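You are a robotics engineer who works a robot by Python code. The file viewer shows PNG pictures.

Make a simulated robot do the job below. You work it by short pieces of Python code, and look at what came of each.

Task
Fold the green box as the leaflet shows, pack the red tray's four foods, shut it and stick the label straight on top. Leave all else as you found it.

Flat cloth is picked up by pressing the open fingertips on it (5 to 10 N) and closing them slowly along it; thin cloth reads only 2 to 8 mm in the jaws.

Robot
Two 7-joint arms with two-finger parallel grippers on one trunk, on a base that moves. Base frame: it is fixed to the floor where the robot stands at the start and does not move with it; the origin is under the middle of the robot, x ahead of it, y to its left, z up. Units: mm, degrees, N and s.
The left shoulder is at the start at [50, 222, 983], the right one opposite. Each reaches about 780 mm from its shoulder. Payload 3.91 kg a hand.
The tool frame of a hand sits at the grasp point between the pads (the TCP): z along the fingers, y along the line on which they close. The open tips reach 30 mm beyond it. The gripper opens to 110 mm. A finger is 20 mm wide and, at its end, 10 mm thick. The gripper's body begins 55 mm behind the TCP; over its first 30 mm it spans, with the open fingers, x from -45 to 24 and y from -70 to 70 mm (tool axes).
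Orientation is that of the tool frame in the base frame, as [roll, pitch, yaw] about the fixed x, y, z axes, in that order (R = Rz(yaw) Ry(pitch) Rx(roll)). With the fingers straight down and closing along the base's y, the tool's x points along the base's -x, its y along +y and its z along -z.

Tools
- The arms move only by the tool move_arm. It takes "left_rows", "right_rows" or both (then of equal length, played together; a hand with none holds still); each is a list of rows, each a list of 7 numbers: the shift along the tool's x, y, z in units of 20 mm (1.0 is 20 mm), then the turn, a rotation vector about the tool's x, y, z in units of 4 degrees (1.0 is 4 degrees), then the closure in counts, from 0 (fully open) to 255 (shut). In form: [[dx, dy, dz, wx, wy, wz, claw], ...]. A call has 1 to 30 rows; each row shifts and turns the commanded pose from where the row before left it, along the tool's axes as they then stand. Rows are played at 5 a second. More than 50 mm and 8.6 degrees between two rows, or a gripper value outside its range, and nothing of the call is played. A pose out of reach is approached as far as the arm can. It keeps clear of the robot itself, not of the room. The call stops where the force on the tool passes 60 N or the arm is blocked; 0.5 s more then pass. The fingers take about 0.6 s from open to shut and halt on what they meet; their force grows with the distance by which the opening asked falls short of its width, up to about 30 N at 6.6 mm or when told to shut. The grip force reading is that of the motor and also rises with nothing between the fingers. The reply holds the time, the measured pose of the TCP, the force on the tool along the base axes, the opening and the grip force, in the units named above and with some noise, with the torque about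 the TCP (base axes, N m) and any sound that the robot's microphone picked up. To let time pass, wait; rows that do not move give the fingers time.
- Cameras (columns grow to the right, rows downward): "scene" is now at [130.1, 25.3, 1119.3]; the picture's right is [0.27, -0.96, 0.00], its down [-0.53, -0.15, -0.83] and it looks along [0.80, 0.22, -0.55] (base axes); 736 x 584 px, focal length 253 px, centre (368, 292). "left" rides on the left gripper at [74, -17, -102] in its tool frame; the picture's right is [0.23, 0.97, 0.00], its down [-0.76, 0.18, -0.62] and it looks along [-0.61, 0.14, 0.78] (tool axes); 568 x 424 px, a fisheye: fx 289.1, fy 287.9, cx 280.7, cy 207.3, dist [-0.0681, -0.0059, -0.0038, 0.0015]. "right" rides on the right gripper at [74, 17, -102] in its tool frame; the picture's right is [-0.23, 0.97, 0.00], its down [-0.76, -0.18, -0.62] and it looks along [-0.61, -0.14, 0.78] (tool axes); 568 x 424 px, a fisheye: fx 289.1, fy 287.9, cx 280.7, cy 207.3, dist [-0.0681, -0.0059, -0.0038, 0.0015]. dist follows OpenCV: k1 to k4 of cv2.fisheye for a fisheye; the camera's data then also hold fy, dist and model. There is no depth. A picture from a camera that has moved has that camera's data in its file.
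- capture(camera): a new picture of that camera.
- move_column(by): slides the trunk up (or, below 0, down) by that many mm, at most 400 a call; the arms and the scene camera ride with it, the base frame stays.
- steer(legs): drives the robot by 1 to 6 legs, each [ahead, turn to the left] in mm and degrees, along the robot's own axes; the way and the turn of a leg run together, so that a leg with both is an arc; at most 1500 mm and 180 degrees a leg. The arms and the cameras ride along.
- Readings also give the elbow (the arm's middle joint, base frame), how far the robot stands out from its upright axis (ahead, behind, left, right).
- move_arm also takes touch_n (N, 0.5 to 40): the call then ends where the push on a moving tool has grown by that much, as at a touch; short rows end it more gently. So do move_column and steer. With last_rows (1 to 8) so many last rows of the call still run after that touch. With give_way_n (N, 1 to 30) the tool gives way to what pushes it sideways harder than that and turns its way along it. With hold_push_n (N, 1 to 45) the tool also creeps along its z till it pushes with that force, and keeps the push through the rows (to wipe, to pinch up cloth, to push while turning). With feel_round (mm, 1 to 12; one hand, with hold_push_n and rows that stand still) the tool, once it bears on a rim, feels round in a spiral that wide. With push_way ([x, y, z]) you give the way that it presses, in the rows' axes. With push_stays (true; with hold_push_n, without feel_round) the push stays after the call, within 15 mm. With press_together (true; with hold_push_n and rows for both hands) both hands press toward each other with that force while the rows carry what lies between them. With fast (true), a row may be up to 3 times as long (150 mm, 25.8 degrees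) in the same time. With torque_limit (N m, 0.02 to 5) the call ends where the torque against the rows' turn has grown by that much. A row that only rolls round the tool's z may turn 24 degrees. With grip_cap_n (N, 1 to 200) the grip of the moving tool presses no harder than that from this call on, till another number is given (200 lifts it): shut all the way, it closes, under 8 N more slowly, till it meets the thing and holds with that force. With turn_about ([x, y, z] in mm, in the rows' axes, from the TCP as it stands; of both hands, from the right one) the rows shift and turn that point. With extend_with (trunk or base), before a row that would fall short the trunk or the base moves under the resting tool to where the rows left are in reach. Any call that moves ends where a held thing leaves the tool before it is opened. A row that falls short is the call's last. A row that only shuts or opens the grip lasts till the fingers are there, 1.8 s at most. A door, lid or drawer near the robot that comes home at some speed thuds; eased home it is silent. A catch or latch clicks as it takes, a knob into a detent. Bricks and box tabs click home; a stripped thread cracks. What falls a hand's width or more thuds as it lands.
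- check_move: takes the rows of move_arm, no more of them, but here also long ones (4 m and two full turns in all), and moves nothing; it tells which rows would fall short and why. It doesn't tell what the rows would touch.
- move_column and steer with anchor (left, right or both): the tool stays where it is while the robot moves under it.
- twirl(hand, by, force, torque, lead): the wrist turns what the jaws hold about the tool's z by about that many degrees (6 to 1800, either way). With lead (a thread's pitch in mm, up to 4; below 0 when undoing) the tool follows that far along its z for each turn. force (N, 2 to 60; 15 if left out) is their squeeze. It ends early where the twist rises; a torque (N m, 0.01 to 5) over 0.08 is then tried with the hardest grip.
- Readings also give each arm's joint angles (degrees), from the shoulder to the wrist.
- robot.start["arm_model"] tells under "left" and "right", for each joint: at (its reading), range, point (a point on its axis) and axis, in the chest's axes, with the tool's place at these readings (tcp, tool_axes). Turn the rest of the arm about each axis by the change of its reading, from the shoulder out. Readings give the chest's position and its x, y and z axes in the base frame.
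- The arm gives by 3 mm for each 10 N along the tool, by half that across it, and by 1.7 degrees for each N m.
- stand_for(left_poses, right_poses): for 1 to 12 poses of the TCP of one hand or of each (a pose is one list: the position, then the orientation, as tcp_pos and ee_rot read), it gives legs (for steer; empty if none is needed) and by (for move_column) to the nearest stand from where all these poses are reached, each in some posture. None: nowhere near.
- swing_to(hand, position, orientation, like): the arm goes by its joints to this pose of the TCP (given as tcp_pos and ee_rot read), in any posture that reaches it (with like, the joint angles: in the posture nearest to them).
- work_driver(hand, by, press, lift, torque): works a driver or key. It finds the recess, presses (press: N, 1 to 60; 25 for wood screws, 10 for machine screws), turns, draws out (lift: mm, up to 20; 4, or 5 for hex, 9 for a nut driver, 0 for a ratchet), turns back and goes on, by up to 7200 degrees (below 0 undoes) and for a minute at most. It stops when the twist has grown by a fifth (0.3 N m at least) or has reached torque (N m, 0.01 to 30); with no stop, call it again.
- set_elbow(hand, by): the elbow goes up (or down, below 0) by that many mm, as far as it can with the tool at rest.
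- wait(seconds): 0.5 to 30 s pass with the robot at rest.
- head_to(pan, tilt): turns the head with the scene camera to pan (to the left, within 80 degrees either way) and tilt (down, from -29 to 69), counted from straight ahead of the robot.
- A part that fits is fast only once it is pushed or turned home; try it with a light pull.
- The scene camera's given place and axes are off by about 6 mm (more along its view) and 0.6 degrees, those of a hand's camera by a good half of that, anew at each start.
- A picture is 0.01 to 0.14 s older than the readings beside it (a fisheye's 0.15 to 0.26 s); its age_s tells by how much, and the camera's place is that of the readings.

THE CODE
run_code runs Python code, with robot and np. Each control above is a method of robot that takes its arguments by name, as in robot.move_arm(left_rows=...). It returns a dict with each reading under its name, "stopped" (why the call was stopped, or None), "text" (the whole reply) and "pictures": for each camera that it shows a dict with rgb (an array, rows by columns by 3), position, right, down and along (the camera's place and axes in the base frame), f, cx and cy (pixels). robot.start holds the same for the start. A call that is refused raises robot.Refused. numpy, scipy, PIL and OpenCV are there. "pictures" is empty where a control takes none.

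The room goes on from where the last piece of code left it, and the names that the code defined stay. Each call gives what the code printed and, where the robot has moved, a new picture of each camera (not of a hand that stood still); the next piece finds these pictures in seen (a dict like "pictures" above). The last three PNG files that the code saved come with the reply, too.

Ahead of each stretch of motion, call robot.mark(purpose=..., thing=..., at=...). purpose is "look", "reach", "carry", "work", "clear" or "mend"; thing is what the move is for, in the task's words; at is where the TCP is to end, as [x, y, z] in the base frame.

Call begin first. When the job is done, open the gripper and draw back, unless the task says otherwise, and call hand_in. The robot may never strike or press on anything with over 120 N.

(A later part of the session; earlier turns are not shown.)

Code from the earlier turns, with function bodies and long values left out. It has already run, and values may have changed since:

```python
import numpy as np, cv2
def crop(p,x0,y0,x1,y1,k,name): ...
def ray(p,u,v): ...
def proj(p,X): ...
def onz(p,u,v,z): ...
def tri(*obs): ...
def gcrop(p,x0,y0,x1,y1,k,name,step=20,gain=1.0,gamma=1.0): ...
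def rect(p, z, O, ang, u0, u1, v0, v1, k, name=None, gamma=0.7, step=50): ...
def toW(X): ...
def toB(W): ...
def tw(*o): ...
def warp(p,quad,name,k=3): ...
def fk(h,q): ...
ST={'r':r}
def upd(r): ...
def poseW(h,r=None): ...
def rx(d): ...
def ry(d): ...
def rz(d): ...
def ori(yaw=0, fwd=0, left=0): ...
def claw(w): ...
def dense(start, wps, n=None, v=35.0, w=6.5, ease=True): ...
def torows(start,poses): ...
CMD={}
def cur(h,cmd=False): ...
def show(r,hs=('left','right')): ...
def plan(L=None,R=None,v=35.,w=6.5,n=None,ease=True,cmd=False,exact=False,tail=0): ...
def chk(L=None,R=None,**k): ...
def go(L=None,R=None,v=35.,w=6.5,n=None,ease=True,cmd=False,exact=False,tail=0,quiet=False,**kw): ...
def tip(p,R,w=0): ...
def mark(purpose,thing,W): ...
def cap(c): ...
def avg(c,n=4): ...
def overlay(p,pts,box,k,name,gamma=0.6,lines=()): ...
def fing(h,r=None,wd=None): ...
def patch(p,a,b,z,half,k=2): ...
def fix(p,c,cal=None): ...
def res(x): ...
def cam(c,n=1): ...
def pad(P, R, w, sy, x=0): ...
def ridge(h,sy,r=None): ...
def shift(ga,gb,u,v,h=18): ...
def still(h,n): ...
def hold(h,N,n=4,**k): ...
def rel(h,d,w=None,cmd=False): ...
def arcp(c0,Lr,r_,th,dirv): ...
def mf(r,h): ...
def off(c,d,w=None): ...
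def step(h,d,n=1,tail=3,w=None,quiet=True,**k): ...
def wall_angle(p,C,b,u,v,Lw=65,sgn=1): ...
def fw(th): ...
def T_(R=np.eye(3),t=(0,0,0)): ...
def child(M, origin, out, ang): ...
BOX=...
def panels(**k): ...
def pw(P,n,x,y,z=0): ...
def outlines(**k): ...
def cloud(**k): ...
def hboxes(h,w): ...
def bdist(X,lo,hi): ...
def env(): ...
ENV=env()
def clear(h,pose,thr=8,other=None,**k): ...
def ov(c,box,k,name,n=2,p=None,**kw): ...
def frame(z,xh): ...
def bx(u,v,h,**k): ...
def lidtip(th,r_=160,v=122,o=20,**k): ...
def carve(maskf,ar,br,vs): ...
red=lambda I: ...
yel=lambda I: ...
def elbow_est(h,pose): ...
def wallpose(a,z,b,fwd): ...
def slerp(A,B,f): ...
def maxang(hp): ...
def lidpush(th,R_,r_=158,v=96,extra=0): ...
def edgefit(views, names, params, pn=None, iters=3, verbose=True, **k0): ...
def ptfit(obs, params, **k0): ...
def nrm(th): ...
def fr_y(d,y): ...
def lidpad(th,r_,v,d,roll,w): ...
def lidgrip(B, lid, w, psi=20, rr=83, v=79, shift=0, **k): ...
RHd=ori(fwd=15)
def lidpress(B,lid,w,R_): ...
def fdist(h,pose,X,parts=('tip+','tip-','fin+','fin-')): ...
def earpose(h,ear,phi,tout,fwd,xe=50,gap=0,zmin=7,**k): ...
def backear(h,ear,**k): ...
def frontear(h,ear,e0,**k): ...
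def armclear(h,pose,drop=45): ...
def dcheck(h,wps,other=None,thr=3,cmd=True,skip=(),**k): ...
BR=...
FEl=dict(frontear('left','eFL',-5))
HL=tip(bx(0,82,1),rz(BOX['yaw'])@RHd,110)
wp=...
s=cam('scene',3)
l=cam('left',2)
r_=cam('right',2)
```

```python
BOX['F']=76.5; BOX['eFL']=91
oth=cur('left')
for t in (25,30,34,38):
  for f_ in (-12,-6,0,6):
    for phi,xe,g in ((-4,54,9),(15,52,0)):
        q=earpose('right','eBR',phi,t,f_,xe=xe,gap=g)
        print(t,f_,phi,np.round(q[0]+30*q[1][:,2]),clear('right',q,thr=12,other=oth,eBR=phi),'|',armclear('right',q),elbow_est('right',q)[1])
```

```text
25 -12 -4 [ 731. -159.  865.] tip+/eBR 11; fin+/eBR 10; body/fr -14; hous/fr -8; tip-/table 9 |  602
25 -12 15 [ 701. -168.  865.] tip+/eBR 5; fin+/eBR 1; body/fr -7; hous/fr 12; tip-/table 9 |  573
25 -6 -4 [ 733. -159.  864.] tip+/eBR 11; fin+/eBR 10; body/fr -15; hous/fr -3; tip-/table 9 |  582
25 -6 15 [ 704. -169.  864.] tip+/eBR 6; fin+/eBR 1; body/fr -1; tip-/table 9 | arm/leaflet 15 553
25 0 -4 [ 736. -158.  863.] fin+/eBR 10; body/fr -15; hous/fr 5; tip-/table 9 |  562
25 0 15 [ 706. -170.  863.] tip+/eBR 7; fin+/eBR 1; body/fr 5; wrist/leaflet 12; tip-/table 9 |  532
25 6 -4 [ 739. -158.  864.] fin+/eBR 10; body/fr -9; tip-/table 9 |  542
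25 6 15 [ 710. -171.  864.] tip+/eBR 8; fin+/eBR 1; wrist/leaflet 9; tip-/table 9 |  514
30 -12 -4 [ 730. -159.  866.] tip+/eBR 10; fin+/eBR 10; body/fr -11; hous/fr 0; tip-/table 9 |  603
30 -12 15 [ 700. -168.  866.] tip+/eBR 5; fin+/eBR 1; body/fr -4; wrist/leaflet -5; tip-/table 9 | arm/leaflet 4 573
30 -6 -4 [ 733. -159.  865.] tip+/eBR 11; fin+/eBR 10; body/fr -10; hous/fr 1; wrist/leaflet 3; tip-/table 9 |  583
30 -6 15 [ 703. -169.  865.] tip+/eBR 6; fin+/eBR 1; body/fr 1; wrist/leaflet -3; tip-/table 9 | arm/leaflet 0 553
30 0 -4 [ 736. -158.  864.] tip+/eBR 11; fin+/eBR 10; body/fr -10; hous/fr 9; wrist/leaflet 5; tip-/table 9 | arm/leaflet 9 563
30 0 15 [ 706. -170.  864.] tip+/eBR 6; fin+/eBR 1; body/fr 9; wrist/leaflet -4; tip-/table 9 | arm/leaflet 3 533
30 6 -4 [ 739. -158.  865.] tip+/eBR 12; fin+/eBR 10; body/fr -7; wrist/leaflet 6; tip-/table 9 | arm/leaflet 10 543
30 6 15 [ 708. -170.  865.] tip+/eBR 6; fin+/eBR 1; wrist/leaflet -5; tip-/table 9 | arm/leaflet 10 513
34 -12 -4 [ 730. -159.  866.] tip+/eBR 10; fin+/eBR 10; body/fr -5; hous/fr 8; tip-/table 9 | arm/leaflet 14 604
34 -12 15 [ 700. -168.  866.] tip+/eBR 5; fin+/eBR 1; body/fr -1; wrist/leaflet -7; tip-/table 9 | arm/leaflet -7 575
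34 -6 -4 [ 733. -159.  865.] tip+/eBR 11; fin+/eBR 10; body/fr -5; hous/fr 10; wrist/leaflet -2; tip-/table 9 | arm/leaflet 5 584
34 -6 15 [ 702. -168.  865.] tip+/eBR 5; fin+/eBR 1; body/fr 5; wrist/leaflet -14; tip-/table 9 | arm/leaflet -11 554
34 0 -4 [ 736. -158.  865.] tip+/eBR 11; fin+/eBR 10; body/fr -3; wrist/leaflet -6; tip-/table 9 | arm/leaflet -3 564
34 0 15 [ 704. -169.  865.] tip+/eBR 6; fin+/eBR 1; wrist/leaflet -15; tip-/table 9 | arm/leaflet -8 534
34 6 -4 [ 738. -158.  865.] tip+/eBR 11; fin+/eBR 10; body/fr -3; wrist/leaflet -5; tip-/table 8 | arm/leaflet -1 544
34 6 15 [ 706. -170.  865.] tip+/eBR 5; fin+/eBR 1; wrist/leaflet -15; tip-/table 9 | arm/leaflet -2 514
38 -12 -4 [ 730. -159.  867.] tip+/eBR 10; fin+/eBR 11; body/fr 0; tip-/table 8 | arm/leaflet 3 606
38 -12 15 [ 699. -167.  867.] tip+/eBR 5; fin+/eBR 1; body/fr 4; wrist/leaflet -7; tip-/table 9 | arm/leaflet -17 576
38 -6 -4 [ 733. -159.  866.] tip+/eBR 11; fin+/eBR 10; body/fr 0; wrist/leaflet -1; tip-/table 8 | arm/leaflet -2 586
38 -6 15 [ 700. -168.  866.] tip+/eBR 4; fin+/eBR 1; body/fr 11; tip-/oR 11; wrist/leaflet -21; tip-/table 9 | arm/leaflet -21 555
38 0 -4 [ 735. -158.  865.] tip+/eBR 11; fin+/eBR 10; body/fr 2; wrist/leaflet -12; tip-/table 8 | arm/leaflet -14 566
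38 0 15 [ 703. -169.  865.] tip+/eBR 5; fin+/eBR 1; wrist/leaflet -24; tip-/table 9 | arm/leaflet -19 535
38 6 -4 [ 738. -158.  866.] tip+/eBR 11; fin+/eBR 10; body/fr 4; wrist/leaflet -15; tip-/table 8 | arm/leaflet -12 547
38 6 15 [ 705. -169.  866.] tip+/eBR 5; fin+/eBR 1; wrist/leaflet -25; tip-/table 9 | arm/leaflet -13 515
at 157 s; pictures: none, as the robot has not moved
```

```python
def cyl(pose,X,z0=-245,z1=-120,rad=52):
    Y=(X-pose[0])@pose[1]; dr=np.hypot(Y[:,0],Y[:,1])-rad; dz=np.maximum(z0-Y[:,2],Y[:,2]-z1)
    return np.where((dr<0)&(dz<0),np.maximum(dr,dz),np.hypot(np.maximum(dr,0),np.maximum(dz,0))).min()
def armd(h,pose,n='leaflet',drop=45):
    E=elbow_est(h,pose)[0]-[0,0,drop]; W_=pose[0]-190*pose[1][:,2]; X=ENV[n]
    t=np.clip((X-W_)@(E-W_)/((E-W_)@(E-W_)),0,1); return (np.linalg.norm(X-(W_+t[:,None]*(E-W_)),axis=1)-(52+12*t)).min()
def earpose2(h,ear,phi,tout,fwd,yaw,xe=50,gap=0,zmin=7,**k):
    s=1 if h=='left' else -1; R_=rz(BOX['yaw'])@ori(yaw=yaw,fwd=fwd,left=-s*tout); kk={**k,ear:phi}
    P=panels(**kk); M,poly=P[ear]; sg=np.sign(poly[0][1]); X=cloud(**kk)[ear]
    c=pw(P,ear,xe,sg*3); n=-M[:3,2].copy(); n[2]=0; n/=np.linalg.norm(n)
    low=10*abs(R_[2,0])+11*abs(R_[2,1]); c[2]=max(c[2]-6,BOX['z']+1+zmin+low*0.9)
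    for o in np.arange(75,-20,-1.0):
        pose=tip(c+o*n,R_,0)
        if fdist(h,pose,X)<1.5+gap: return pose
    return pose
res=[]
CL={phi:cloud(eBR=phi) for phi in (-4,15,35)}
for yaw in (0,30,60,90,-30):
 for t in (15,22,28):
  for f_ in (0,8,16,24):
    m=[]
    for phi,xe,g in ((-4,52,8),(15,48,0),(35,46,0)):
        q=earpose2('right','eBR',phi,t,f_,yaw,xe=xe,gap=g); hb=hboxes('right',0)
        X=np.vstack([CL[phi][n] for n in ('fr','lid','B')]); Y=(X-q[0])@q[1]
        dflap=min(bdist(Y,*hb[b_]).min() for b_ in ('fin+','fin-','body','hous','cam'))
        Yl=(ENV['leaflet']-q[0])@q[1]
        dl=min(cyl(q,ENV['leaflet']),armd('right',q),min(bdist(Yl,*hb[b_]).min() for b_ in ('body','hous','cam')))
        m.append((dflap,dl))
    m=np.array(m); res.append((min(m[:,0].min()+10,m[:,1].min()),yaw,t,f_,np.round(m).tolist()))
for x in sorted(res,reverse=True)[:16]: print(x)
```

```text
(np.float64(22.354882365064157), 60, 28, 24, [[12.0, 35.0], [47.0, 29.0], [62.0, 47.0]])
(np.float64(21.13257847153855), 30, 28, 24, [[11.0, 36.0], [48.0, 45.0], [59.0, 50.0]])
(np.float64(19.556103211322615), 60, 28, 16, [[10.0, 26.0], [40.0, 21.0], [55.0, 40.0]])
(np.float64(17.98903309251689), 0, 28, 24, [[8.0, 39.0], [35.0, 43.0], [61.0, 49.0]])
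(np.float64(16.828354043248865), 30, 28, 16, [[7.0, 26.0], [41.0, 32.0], [58.0, 48.0]])
(np.float64(14.179392322694259), 60, 22, 24, [[4.0, 46.0], [38.0, 37.0], [58.0, 53.0]])
(np.float64(14.122896248411969), 30, 22, 24, [[4.0, 50.0], [40.0, 55.0], [57.0, 59.0]])
(np.float64(13.256443029823542), 0, 22, 24, [[3.0, 53.0], [30.0, 56.0], [59.0, 59.0]])
(np.float64(12.458957977815334), 60, 28, 8, [[6.0, 16.0], [34.0, 12.0], [45.0, 32.0]])
(np.float64(11.584074940644138), -30, 28, 24, [[2.0, 37.0], [34.0, 47.0], [52.0, 54.0]])
(np.float64(11.267600789288615), 60, 22, 16, [[1.0, 40.0], [32.0, 32.0], [47.0, 48.0]])
(np.float64(10.998920242596103), 30, 28, 8, [[1.0, 16.0], [32.0, 18.0], [54.0, 38.0]])
(np.float64(10.583052321232778), 30, 22, 16, [[1.0, 42.0], [32.0, 45.0], [56.0, 56.0]])
(np.float64(10.069440756244113), 0, 28, 16, [[0.0, 28.0], [26.0, 30.0], [52.0, 50.0]])
(np.float64(9.452056532932183), 0, 15, 24, [[-1.0, 67.0], [24.0, 70.0], [53.0, 70.0]])
(np.float64(8.586866307242353), 60, 22, 8, [[-1.0, 35.0], [25.0, 25.0], [38.0, 41.0]])
at 157 s; pictures: none, as the robot has not moved
```

```python
spec=[(-4,30,18,52,8),(15,30,17,49,0),(35,31,15,48,0),(55,33,13,49,0),(75,32,13,50,0),(95,28,14,50,0),(115,24,17,50,0),(135,21,20,50,0),(152,20,22,50,0),(164,20,22,50,0),(174,20,22,50,0)]
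BR=[(phi,earpose2('right','eBR',phi,t,f_,0,xe=xe,gap=g)) for phi,t,f_,xe,g in spec]
for phi,q in BR:
    print(phi,np.round(q[0]+30*q[1][:,2]),clear('right',q,thr=6,other=oth,eBR=phi),'| leaf',round(cyl(q,ENV['leaflet'])),round(armd('right',q)))
pm,Rm=poseW('right'); CMD['right']=(pm-[0,0,14],Rm,110)
c0=CMD['right']; t0=BR[0][1][0]+30*BR[0][1][1][:,2]
RY=rz(BOX['yaw'])
pre=[off(c0,[0,0,40],110),tip((625,-110,925),RY@ori(fwd=16,left=3),70),tip((680,-180,930),RY@ori(fwd=20,left=10),10),tip((730,-200,900),RY@ori(fwd=20,left=16),0),tip(t0+[4,-28,8],RY@ori(fwd=19,left=22),0),BR[0][1]]
dcheck('right',pre,other=oth,thr=4,skip=('wrist/leaflet',))
rows,ps=plan(R=pre,cmd=True,v=10,w=3); print([ (round(cyl(q,ENV['leaflet'])),round(armd('right',q))) for q in ps['right']])
chk(R=pre+[q for _,q in BR[1:]],cmd=True)
```

```text
-4 [ 745. -156.  866.] body/fr 4 | leaf 27 26
15 [ 716. -170.  866.] fin+/eBR 1 | leaf 27 26
35 [ 681. -166.  866.] tip+/eBR 6; fin+/eBR 1 | leaf 41 41
55 [ 657. -148.  870.] tip+/eBR 1; fin+/eBR 2 | leaf 59 59
75 [ 646. -132.  874.] tip+/eBR 1 | leaf 82 80
95 [ 641. -114.  875.] tip+/eBR 1 | leaf 113 102
115 [642. -98. 873.] tip+/eBR 1 | leaf 143 118
135 [646. -82. 867.] tip+/eBR 1 | leaf 167 125
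152 [658. -68. 866.] tip+/eBR 1; tip-/eBR 3 | leaf 181 125
164 [668. -62. 866.] tip+/eBR 1; tip-/eBR 2 | leaf 184 123
174 [677. -59. 866.] tip-/B 5; tip+/eBR 3; tip-/eBR 1 | leaf 184 120
dcheck right ['0/32 tip+/base -3; tip-/oR -4; tip+/table -3; tip-/table -2; fin+/other fin- 22', '1/32 tip+/base 2; tip-/oR 2; tip+/table 4; tip-/table 3; fin+/other fin- 22', '2/32 fin+/other fin- 23', '3/32 fin+/other fin- 23', '31/32 body/fr 4']
[(223, 136), (224, 138), (226, 141), (228, 143), (228, 147), (222, 148), (217, 150), (212, 152), (206, 154), (201, 155), (190, 154), (180, 151), (169, 149), (158, 145), (147, 141), (137, 136), (126, 131), (115, 124), (105, 117), (95, 108), (86, 97), (77, 87), (69, 77), (61, 66), (53, 55), (48, 47), (44, 40), (38, 34), (34, 29), (31, 28), (29, 26), (27, 26)]
check(17): every row is in reach
at 157 s; pictures: scene
```

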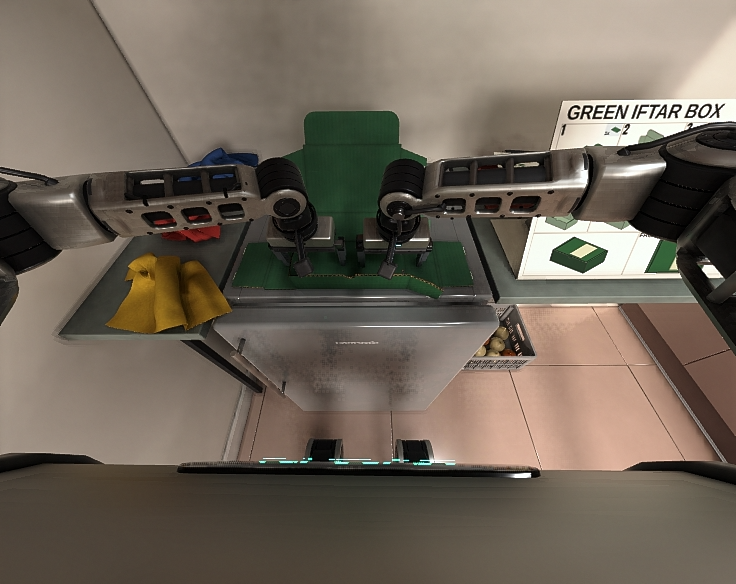

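```python
mark('reach','right back ear of the green box',BR[0][1][0])
r=go(R=pre,cmd=True,v=26,tail=1)
print(mf(r,'left'))
s=cam('scene',3); r_=cam('right',2)
ov('scene',(330,90,620,340),3.4,'s.png',p=s); ov('right',(0,0,568,424),1.6,'r.png',p=r_)
```

```text
R tcp [ 736.  -170.5  887.8] tip [ 745.2 -156.4  863. ] z [0.31, 0.47, -0.83] F [-0.1 -1.  -0.7] w 0.1 g 23.4 elb [ 435. -403. 1081.] q [  74.   34.  -84.   68.  -86.   52. -146.]
  > right joints allow a turn about the tool's z of: [320.0, -20.0]
[-7.   4.1 24.9]
at 161 s; pictures: scene, right, s.png, r.png
```

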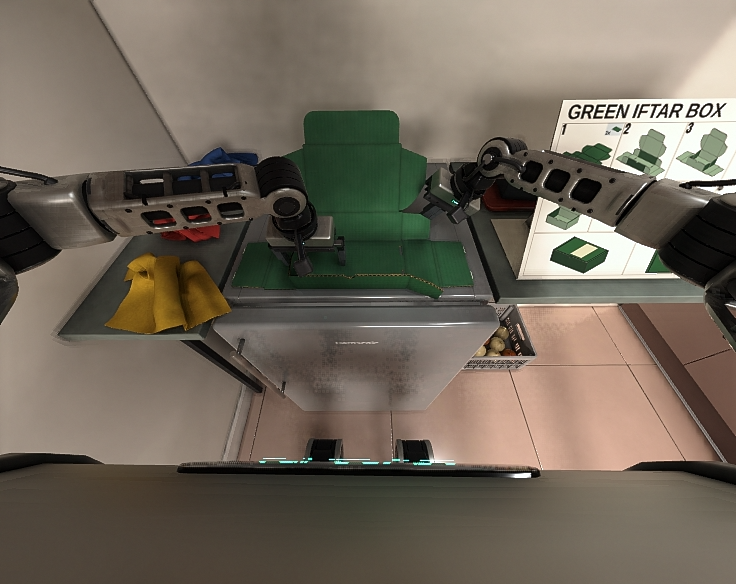

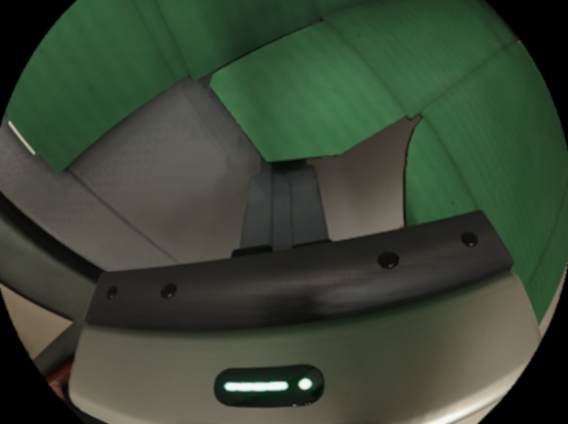

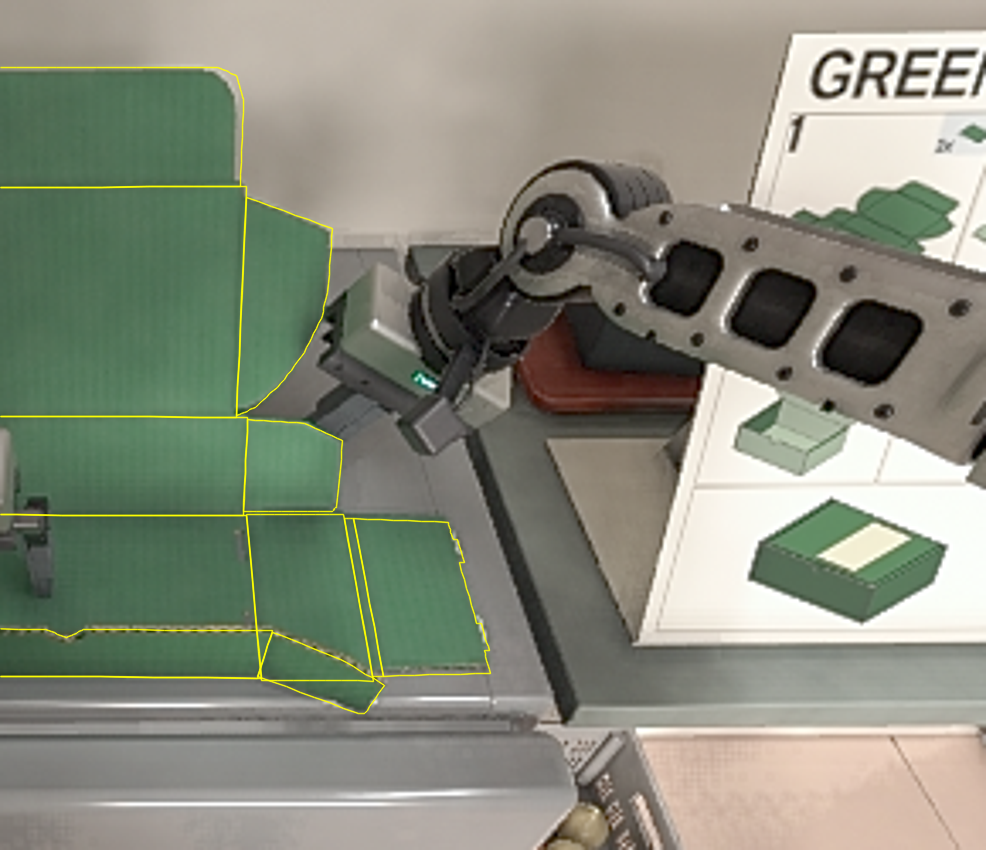

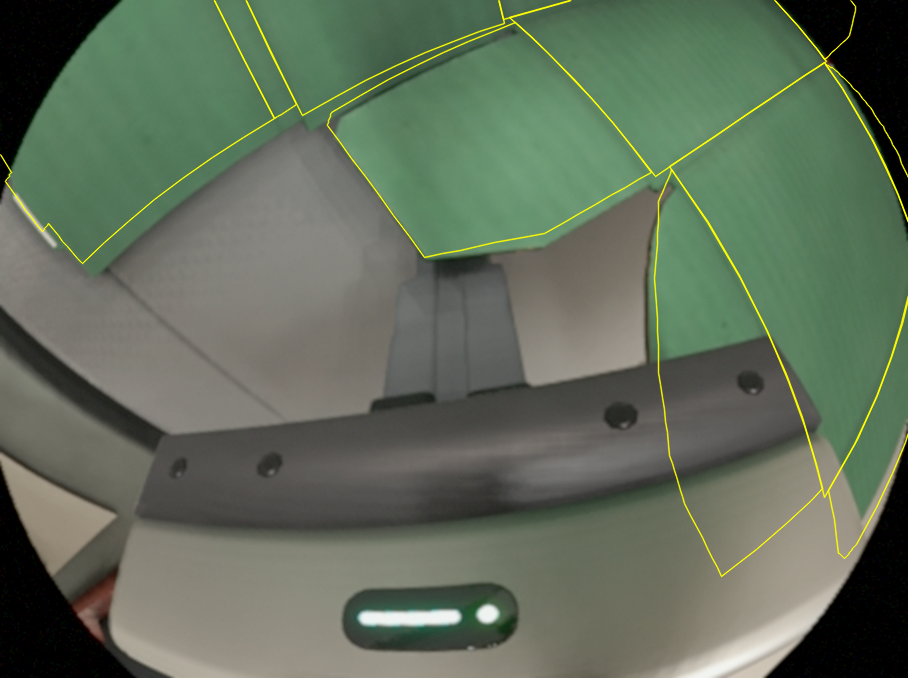

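```python
mark('work','right back ear of the green box',BR[-2][1][0])
r=go(R=[q for _,q in BR[1:-1]],cmd=True,v=16,tail=3)
print(mf(r,'right'),mf(r,'left'))
s=cam('scene',3); r_=cam('right',2)
ov('scene',(260,90,550,340),3.4,'s.png',p=s,eBR=164); ov('right',(0,0,568,424),1.6,'r.png',p=r_,eBR=164)
```

```text
R tcp [657.8 -70.9 890.2] tip [668.6 -61.5 863.9] z [0.36, 0.31, -0.88] F [-0.9  0.2  0. ] w 0.1 g 23.3 elb [ 450. -378. 1097.] q [  78.   28.  -93.   92. -114.   56. -106.]
  > right joints allow a turn about the tool's z of: [320.0, -70.0]
[-0.2 -0.6 -0.3] [-5.7  4.  24.4]
at 164 s; pictures: scene, right, s.png, r.png
```

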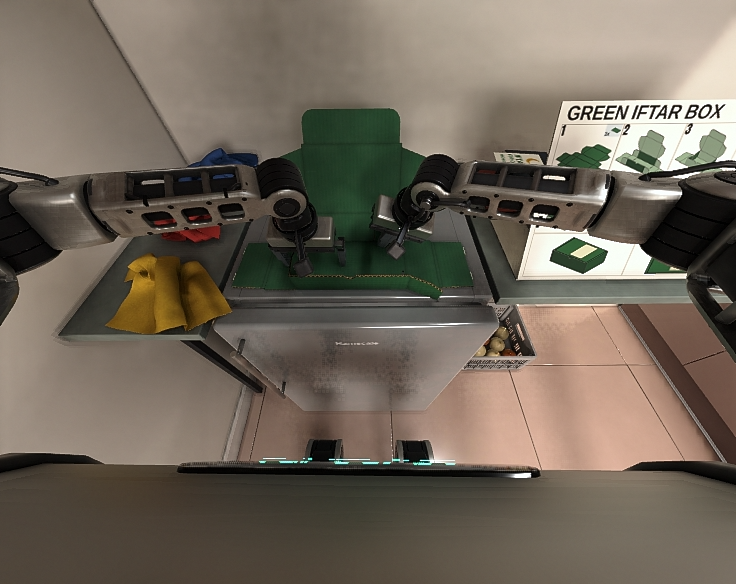

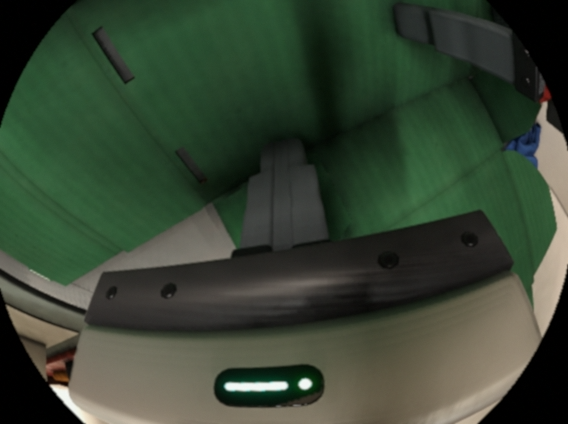

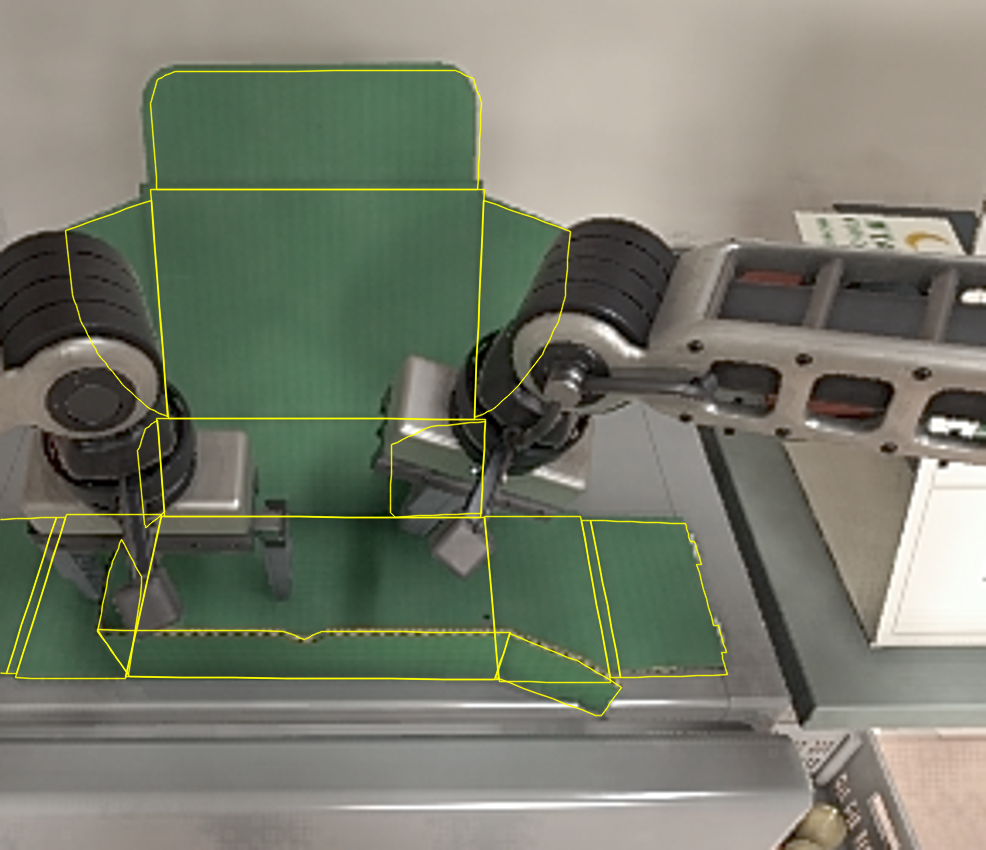

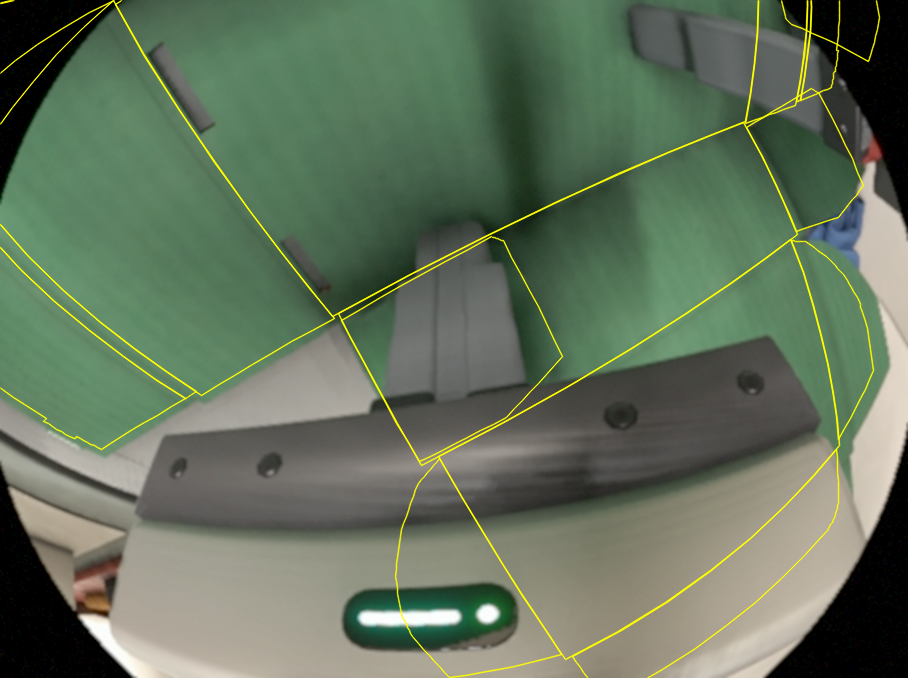

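```python
gcrop(r_,180,110,420,270,4.5,'r.png',step=0,gamma=0.6)
l=cam('left',2); gcrop(l,0,60,240,330,3.5,'l.png',step=0,gamma=0.6)
```

```text
at 164 s; pictures: r.png, l.png
```

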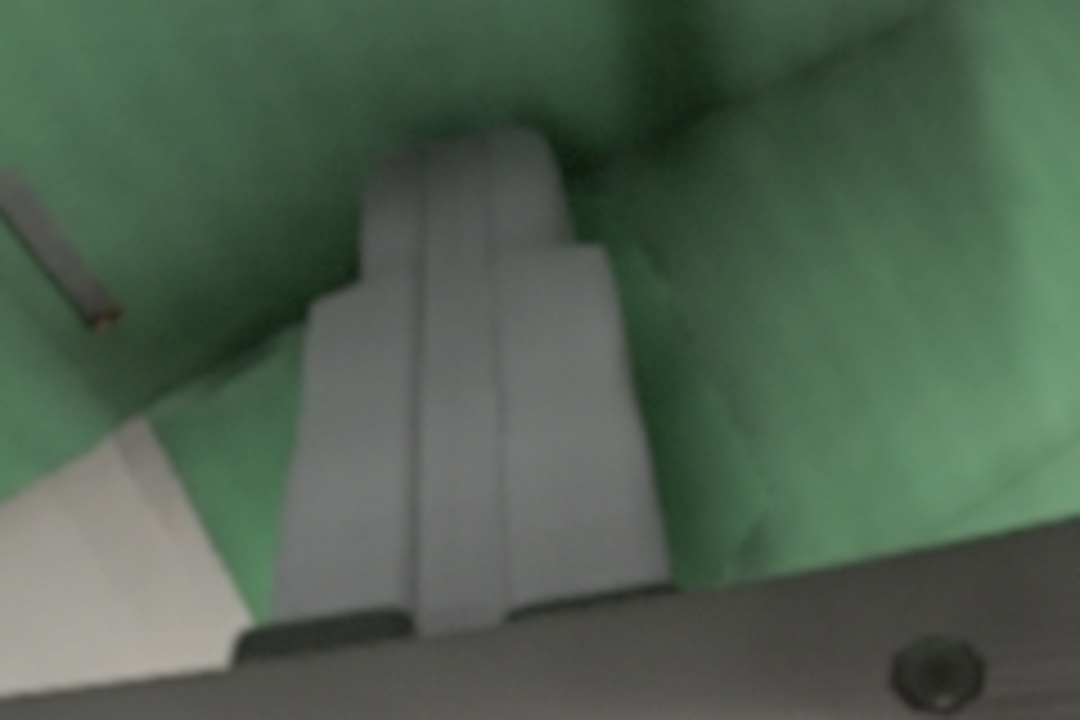

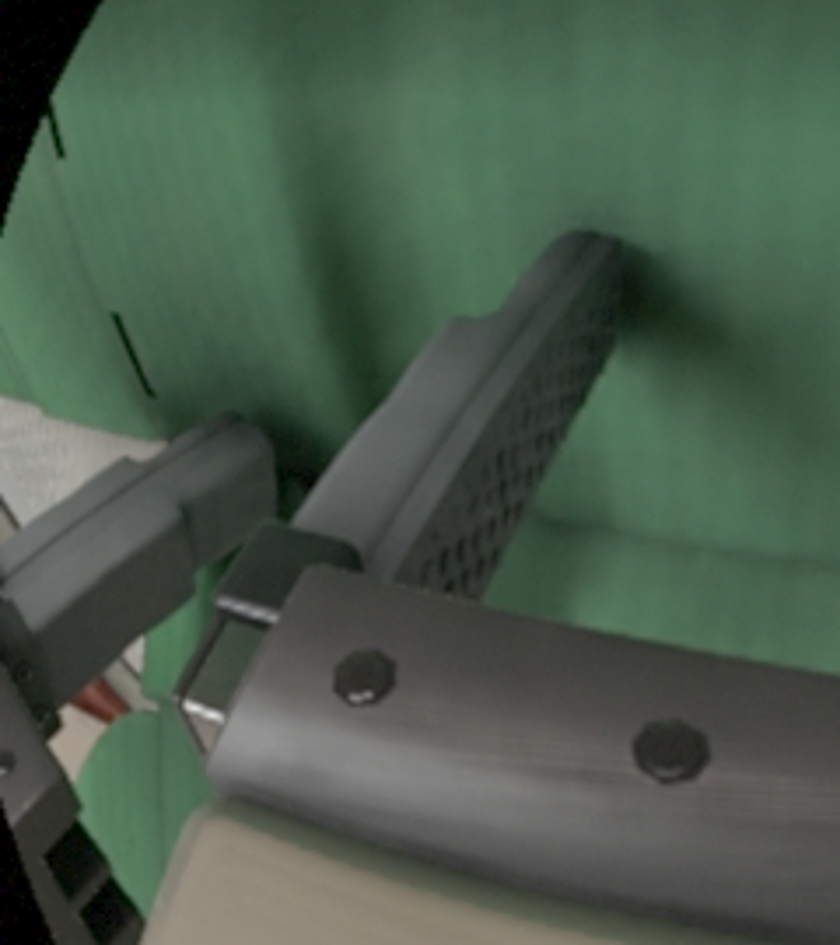

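```python
r=go(R=[off(BR[-1][1],[-0.5,0,0])],cmd=True,n=2,tail=3)
print(mf(r,'right'),mf(r,'left'))
r_=cam('right',2); s=cam('scene',3)
gcrop(r_,180,110,420,270,4.5,'r.png',step=0,gamma=0.6); ov('scene',(260,90,550,340),3.4,'s.png',p=s,eBR=172)
BOX['eBR']=90
FR=frontear('right','eFR',-22); FRd=dict(FR); BRd=dict(BR)
for phi,q in FR:
    print(phi,np.round(q[0]+30*q[1][:,2]),clear('right',q,thr=5,other=oth,eFR=phi))
tr=[off(BRd[152],[0,0,4]),off(BRd[115],[-2,0,22]),off(BRd[95],[-8,-8,46]),off(tip((590,-145,935),RY@ori(fwd=6,left=14)),[0,0,0]),off(FRd[-22],[0,0,68]),off(FRd[-22],[-2,0,30]),FRd[-22]]
dcheck('right',tr,other=oth,thr=4,skip=('eBR',))
chk(R=tr+[q for _,q in FR[1:]],cmd=True)
```

```text
R tcp [664.4 -67.8 890.3] tip [675.3 -58.4 864. ] z [0.36, 0.31, -0.88] F [-0.9 -0.2  0.4] w 0.1 g 23.1 elb [ 454. -374. 1098.] q [  78.   27.  -92.   90. -113.   56. -107.]
  > right joints allow a turn about the tool's z of: [320.0, -70.0]
[-0.6 -0.6 -0.1] [-6.1  4.4 24.8]
-22 [ 490. -138.  858.] 
0 [ 518. -156.  858.] fin+/eFR 1; fin-/eFR 3
20 [ 533. -163.  858.] fin+/eFR 1
40 [ 555. -162.  859.] fin+/eFR 1
60 [ 575. -149.  859.] fin+/eFR 1
80 [ 587. -130.  860.] tip+/eFR 2; fin+/eFR 1
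100 [ 591. -112.  861.] tip+/eFR 1; fin+/eFR 4
120 [591. -96. 861.] tip+/eFR 1
140 [583. -80. 861.] tip+/eFR 1
156 [574. -69. 861.] tip+/eFR 1; tip-/eFR 5
168 [563. -63. 861.] tip+/eFR 1; tip-/eFR 2
180 [554. -60. 861.] tip+/F 3; tip-/F 1; tip+/eFR 3; tip-/eFR 1
dcheck right []
check(17): every row is in reach
at 165 s; pictures: scene, right, r.png, s.png
```

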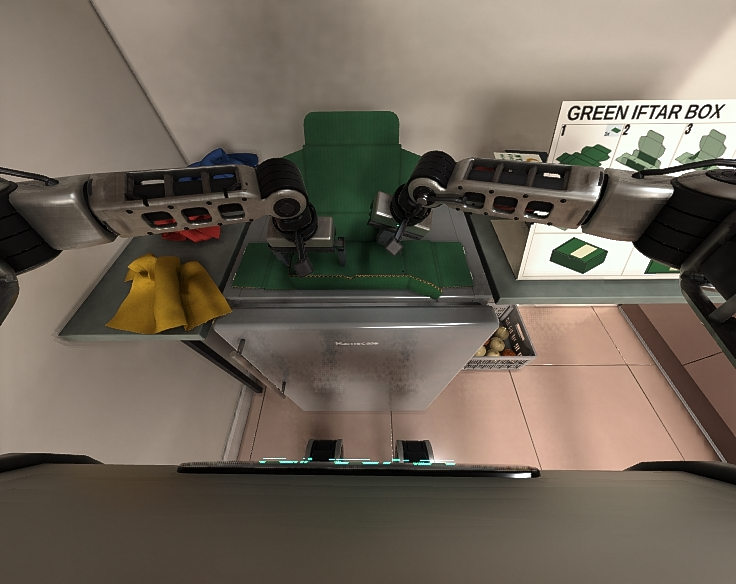

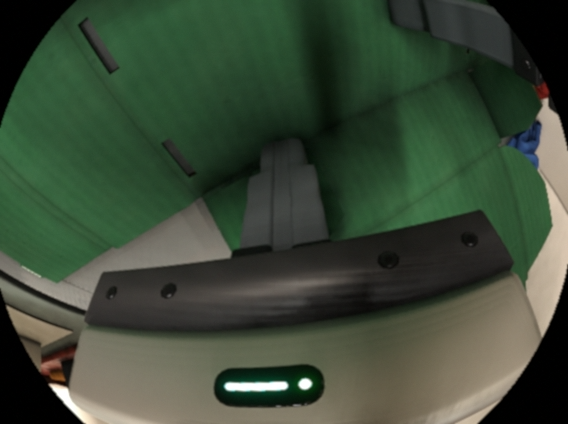

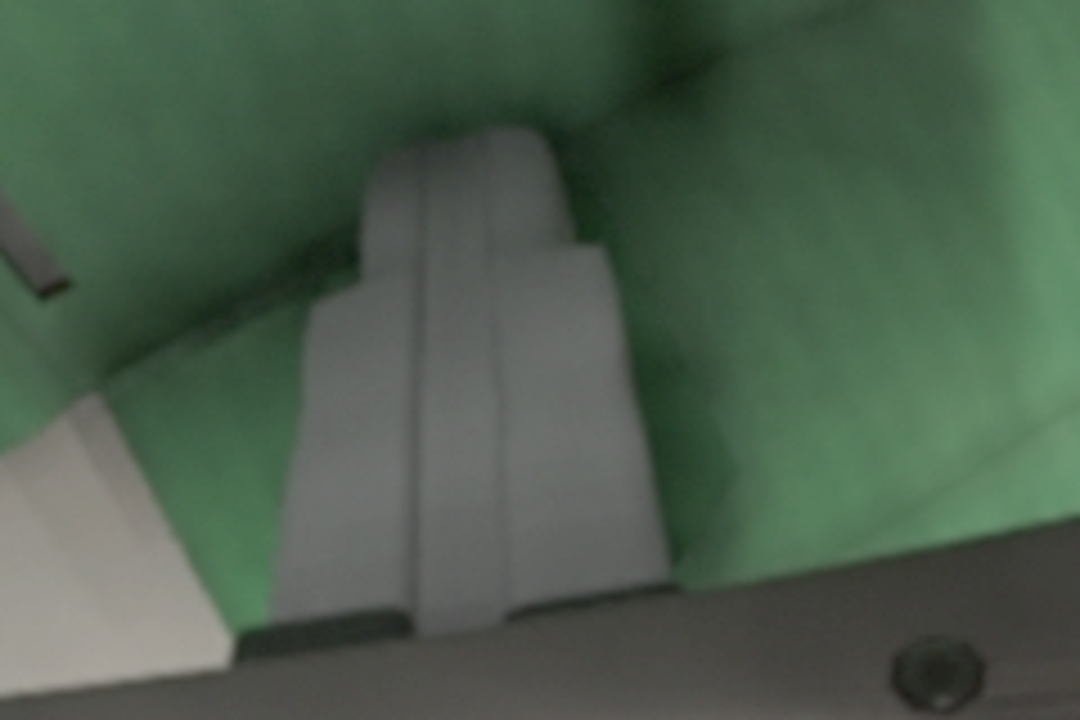

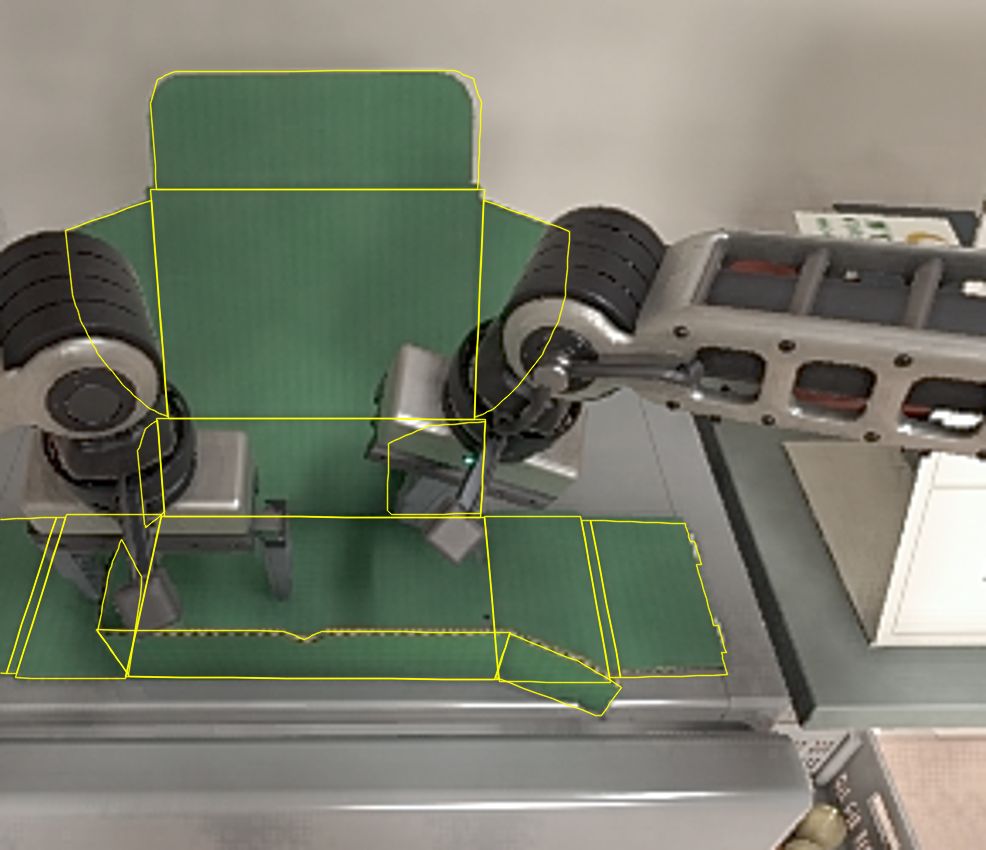

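```python
mark('reach','right front ear of the green box',FRd[-22][0])
r=go(R=tr,cmd=True,v=28,tail=1)
s=cam('scene',3); r_=cam('right',2)
ov('scene',(260,90,550,340),3.4,'s.png',p=s); ov('right',(0,0,568,424),1.6,'r.png',p=r_)
```

```text
R tcp [ 490.3 -137.4  888.2] tip [ 489.9 -137.4  858.2] z [-0.01, 0.0, -1.0] F [0.1 0.4 0. ] w 0.1 g 23.6 elb [ 434. -415. 1122.] q [ 85.  36. -99. 117. -98.  81. -97.]
  > right joints allow a turn about the tool's z of: [270.0, -70.0]
at 169 s; pictures: scene, right, s.png, r.png
```

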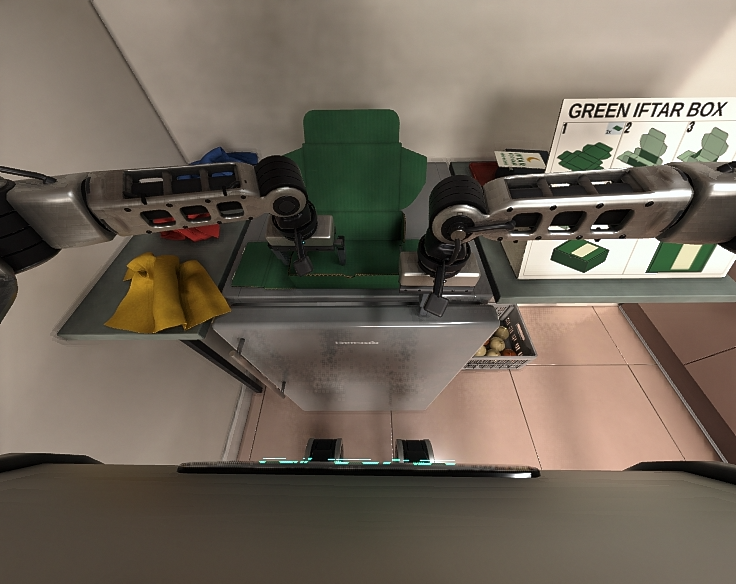

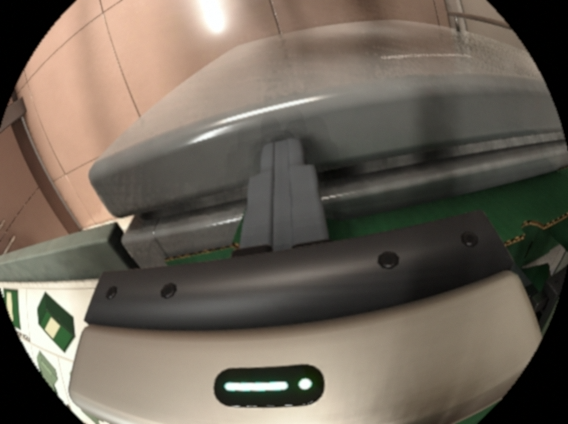

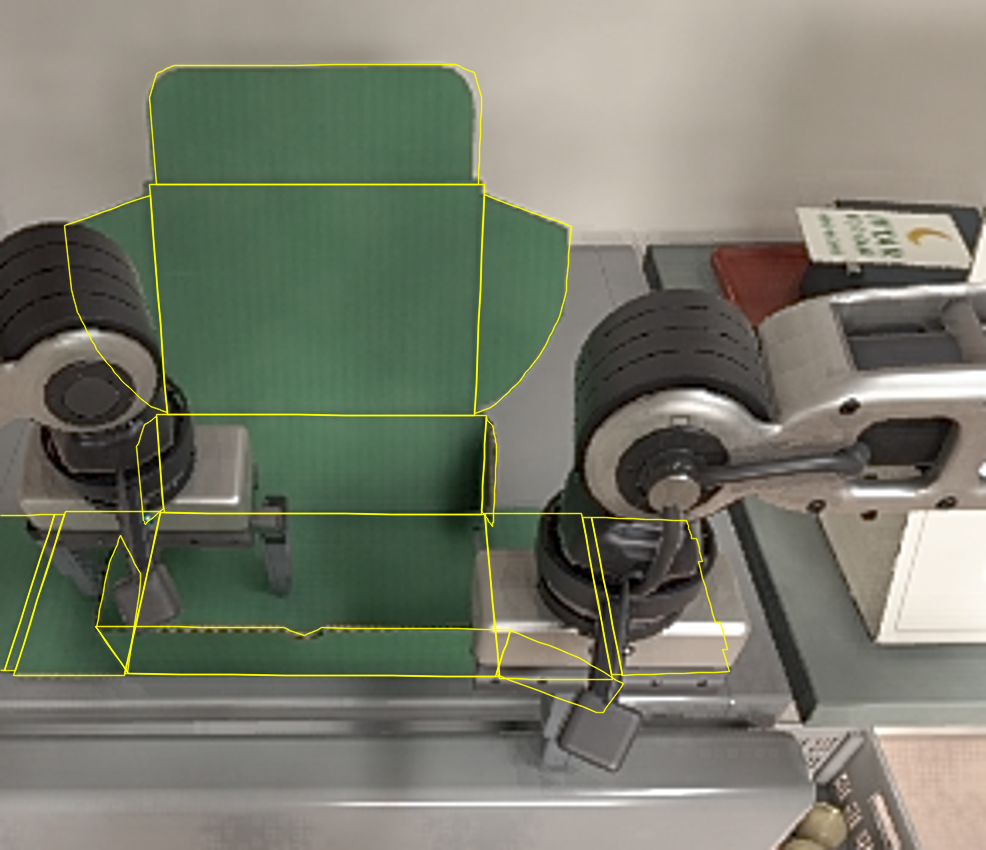

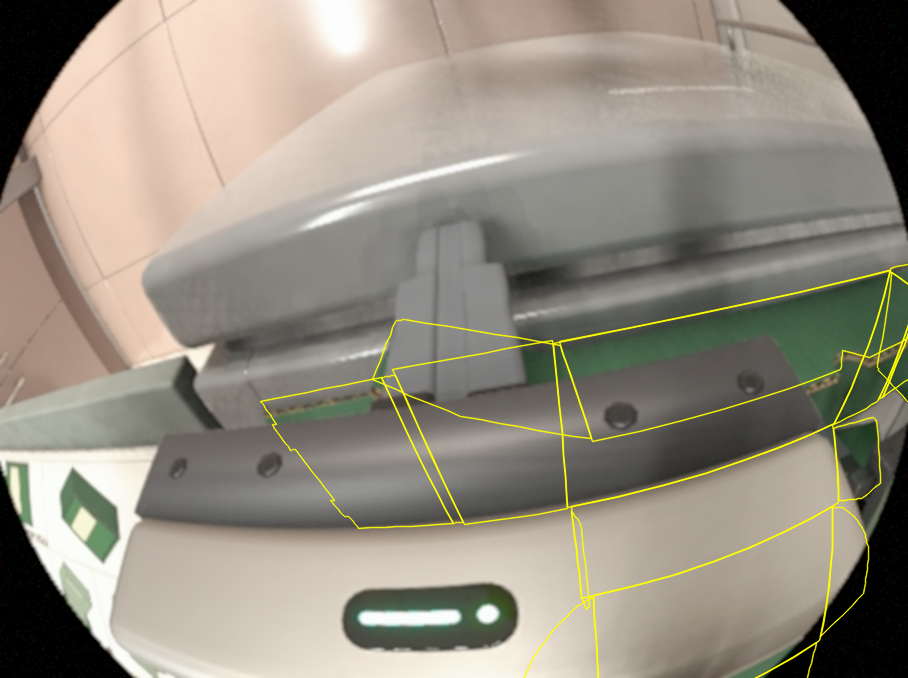

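```python
last=(0.55*FRd[180][0]+0.45*FRd[168][0],FRd[180][1],0)
mark('work','right front ear of the green box',last[0])
r=go(R=[q for ph,q in FR[1:-1]]+[last],cmd=True,v=17,tail=3)
print(mf(r,'right'),mf(r,'left'))
s=cam('scene',3); r_=cam('right',2)
ov('scene',(260,90,550,340),3.4,'s.png',p=s,eFR=172); ov('right',(0,0,568,424),1.6,'r.png',p=r_,eFR=172)
```

```text
R tcp [559.8 -68.8 890.2] tip [559.8 -59.4 861.7] z [0.0, 0.31, -0.95] F [ 6.4 -1.   2.3] w 0.1 g 23.2 elb [ 445. -389. 1106.] q [  80.   31.  -92.  100.  -93.   67. -110.]
  > right joints allow a turn about the tool's z of: [280.0, -60.0]
[ 5.  -0.5  2.8] [-6.   4.2 24.8]
at 173 s; pictures: scene, right, s.png, r.png
```

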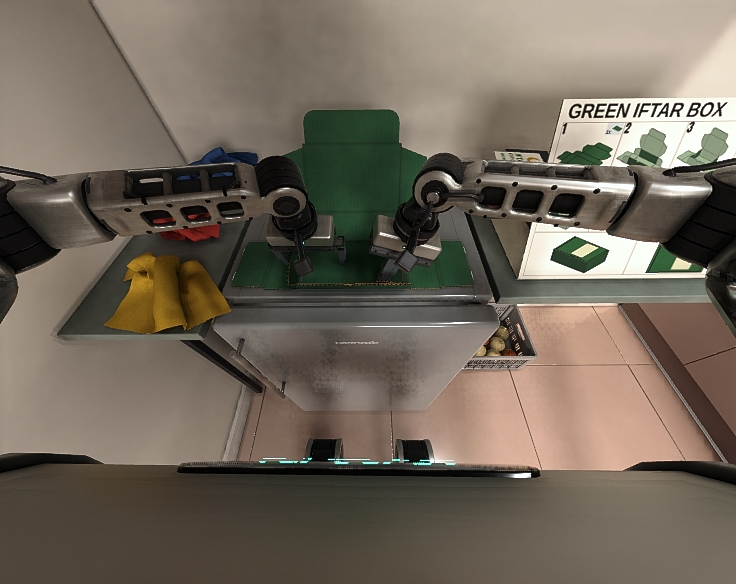

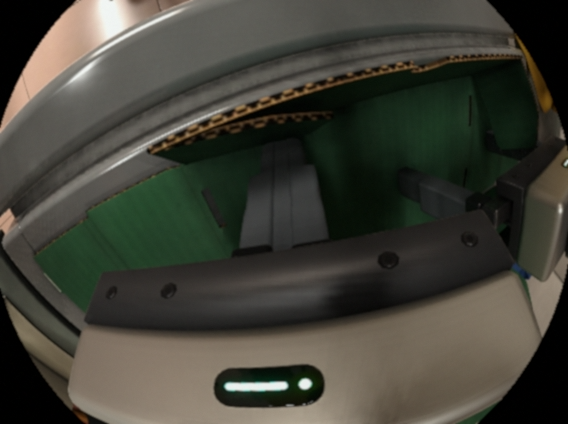

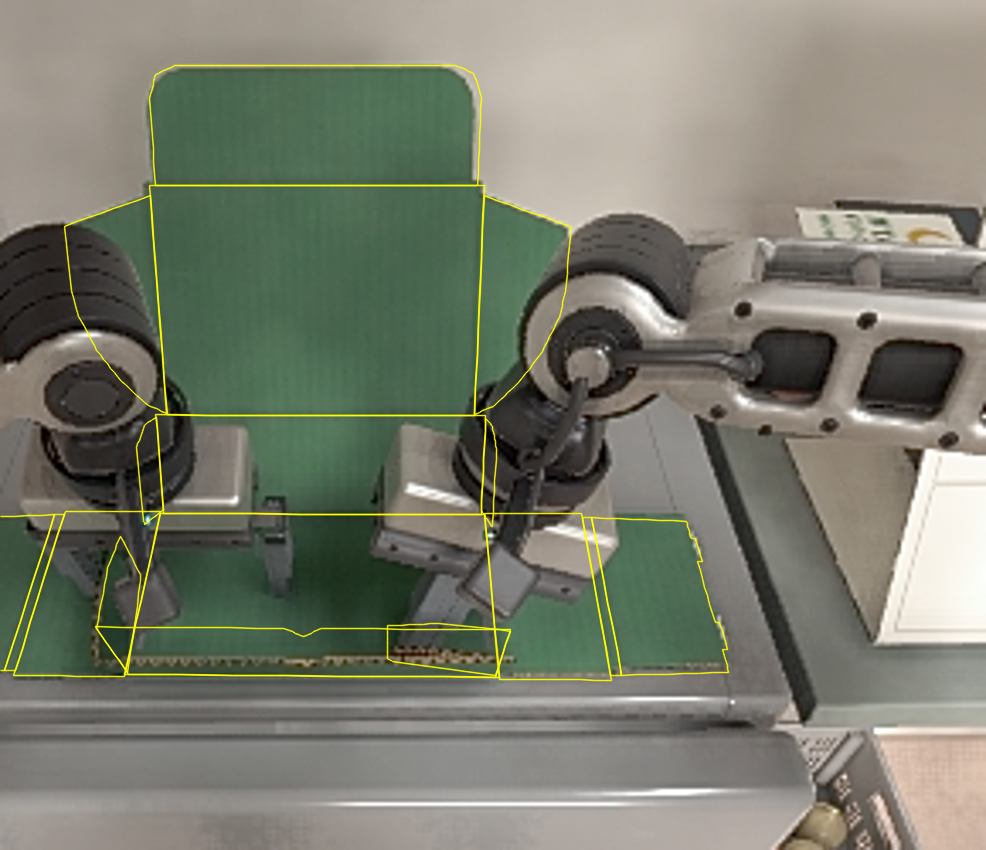

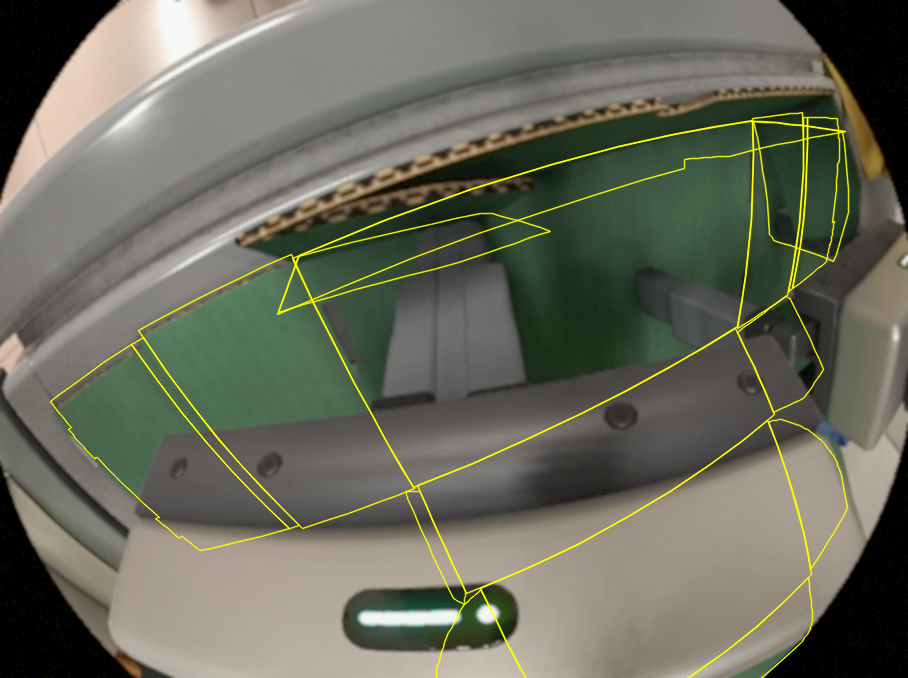

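```python
wp=[off(FRd[156],[0,0,2]),off(FRd[120],[0,0,12]),off(FRd[100],[0,-2,32]),tip((594,-126,925),RY@ori(fwd=0,left=8)),tip((606,-116,945),RY@ori(fwd=0,left=0),20)]
mark('clear','right front ear of the green box',wp[-1][0])
r=go(R=wp,cmd=True,v=24,tail=1)
BOX['eFR']=88
s=cam('scene',3); r_=cam('right',2); l=cam('left',2)
ov('scene',(260,90,550,340),3.4,'s.png',p=s); ov('right',(0,0,568,424),1.6,'r.png',p=r_); ov('left',(0,0,568,424),1.6,'l.png',p=l)
```

```text
R tcp [ 606.7 -114.8  972.2] tip [ 606.3 -114.8  942.2] z [-0.01, -0.0, -1.0] F [-0.3  0.3  0.8] w 20.5 g 0.0 elb [ 460. -361. 1170.] q [  93.   25.  -93.   88.  -86.   89. -116.]
  > right joints allow a turn about the tool's z of: [290.0, -50.0]
at 175 s; pictures: scene, right, s.png, r.png, l.png
```

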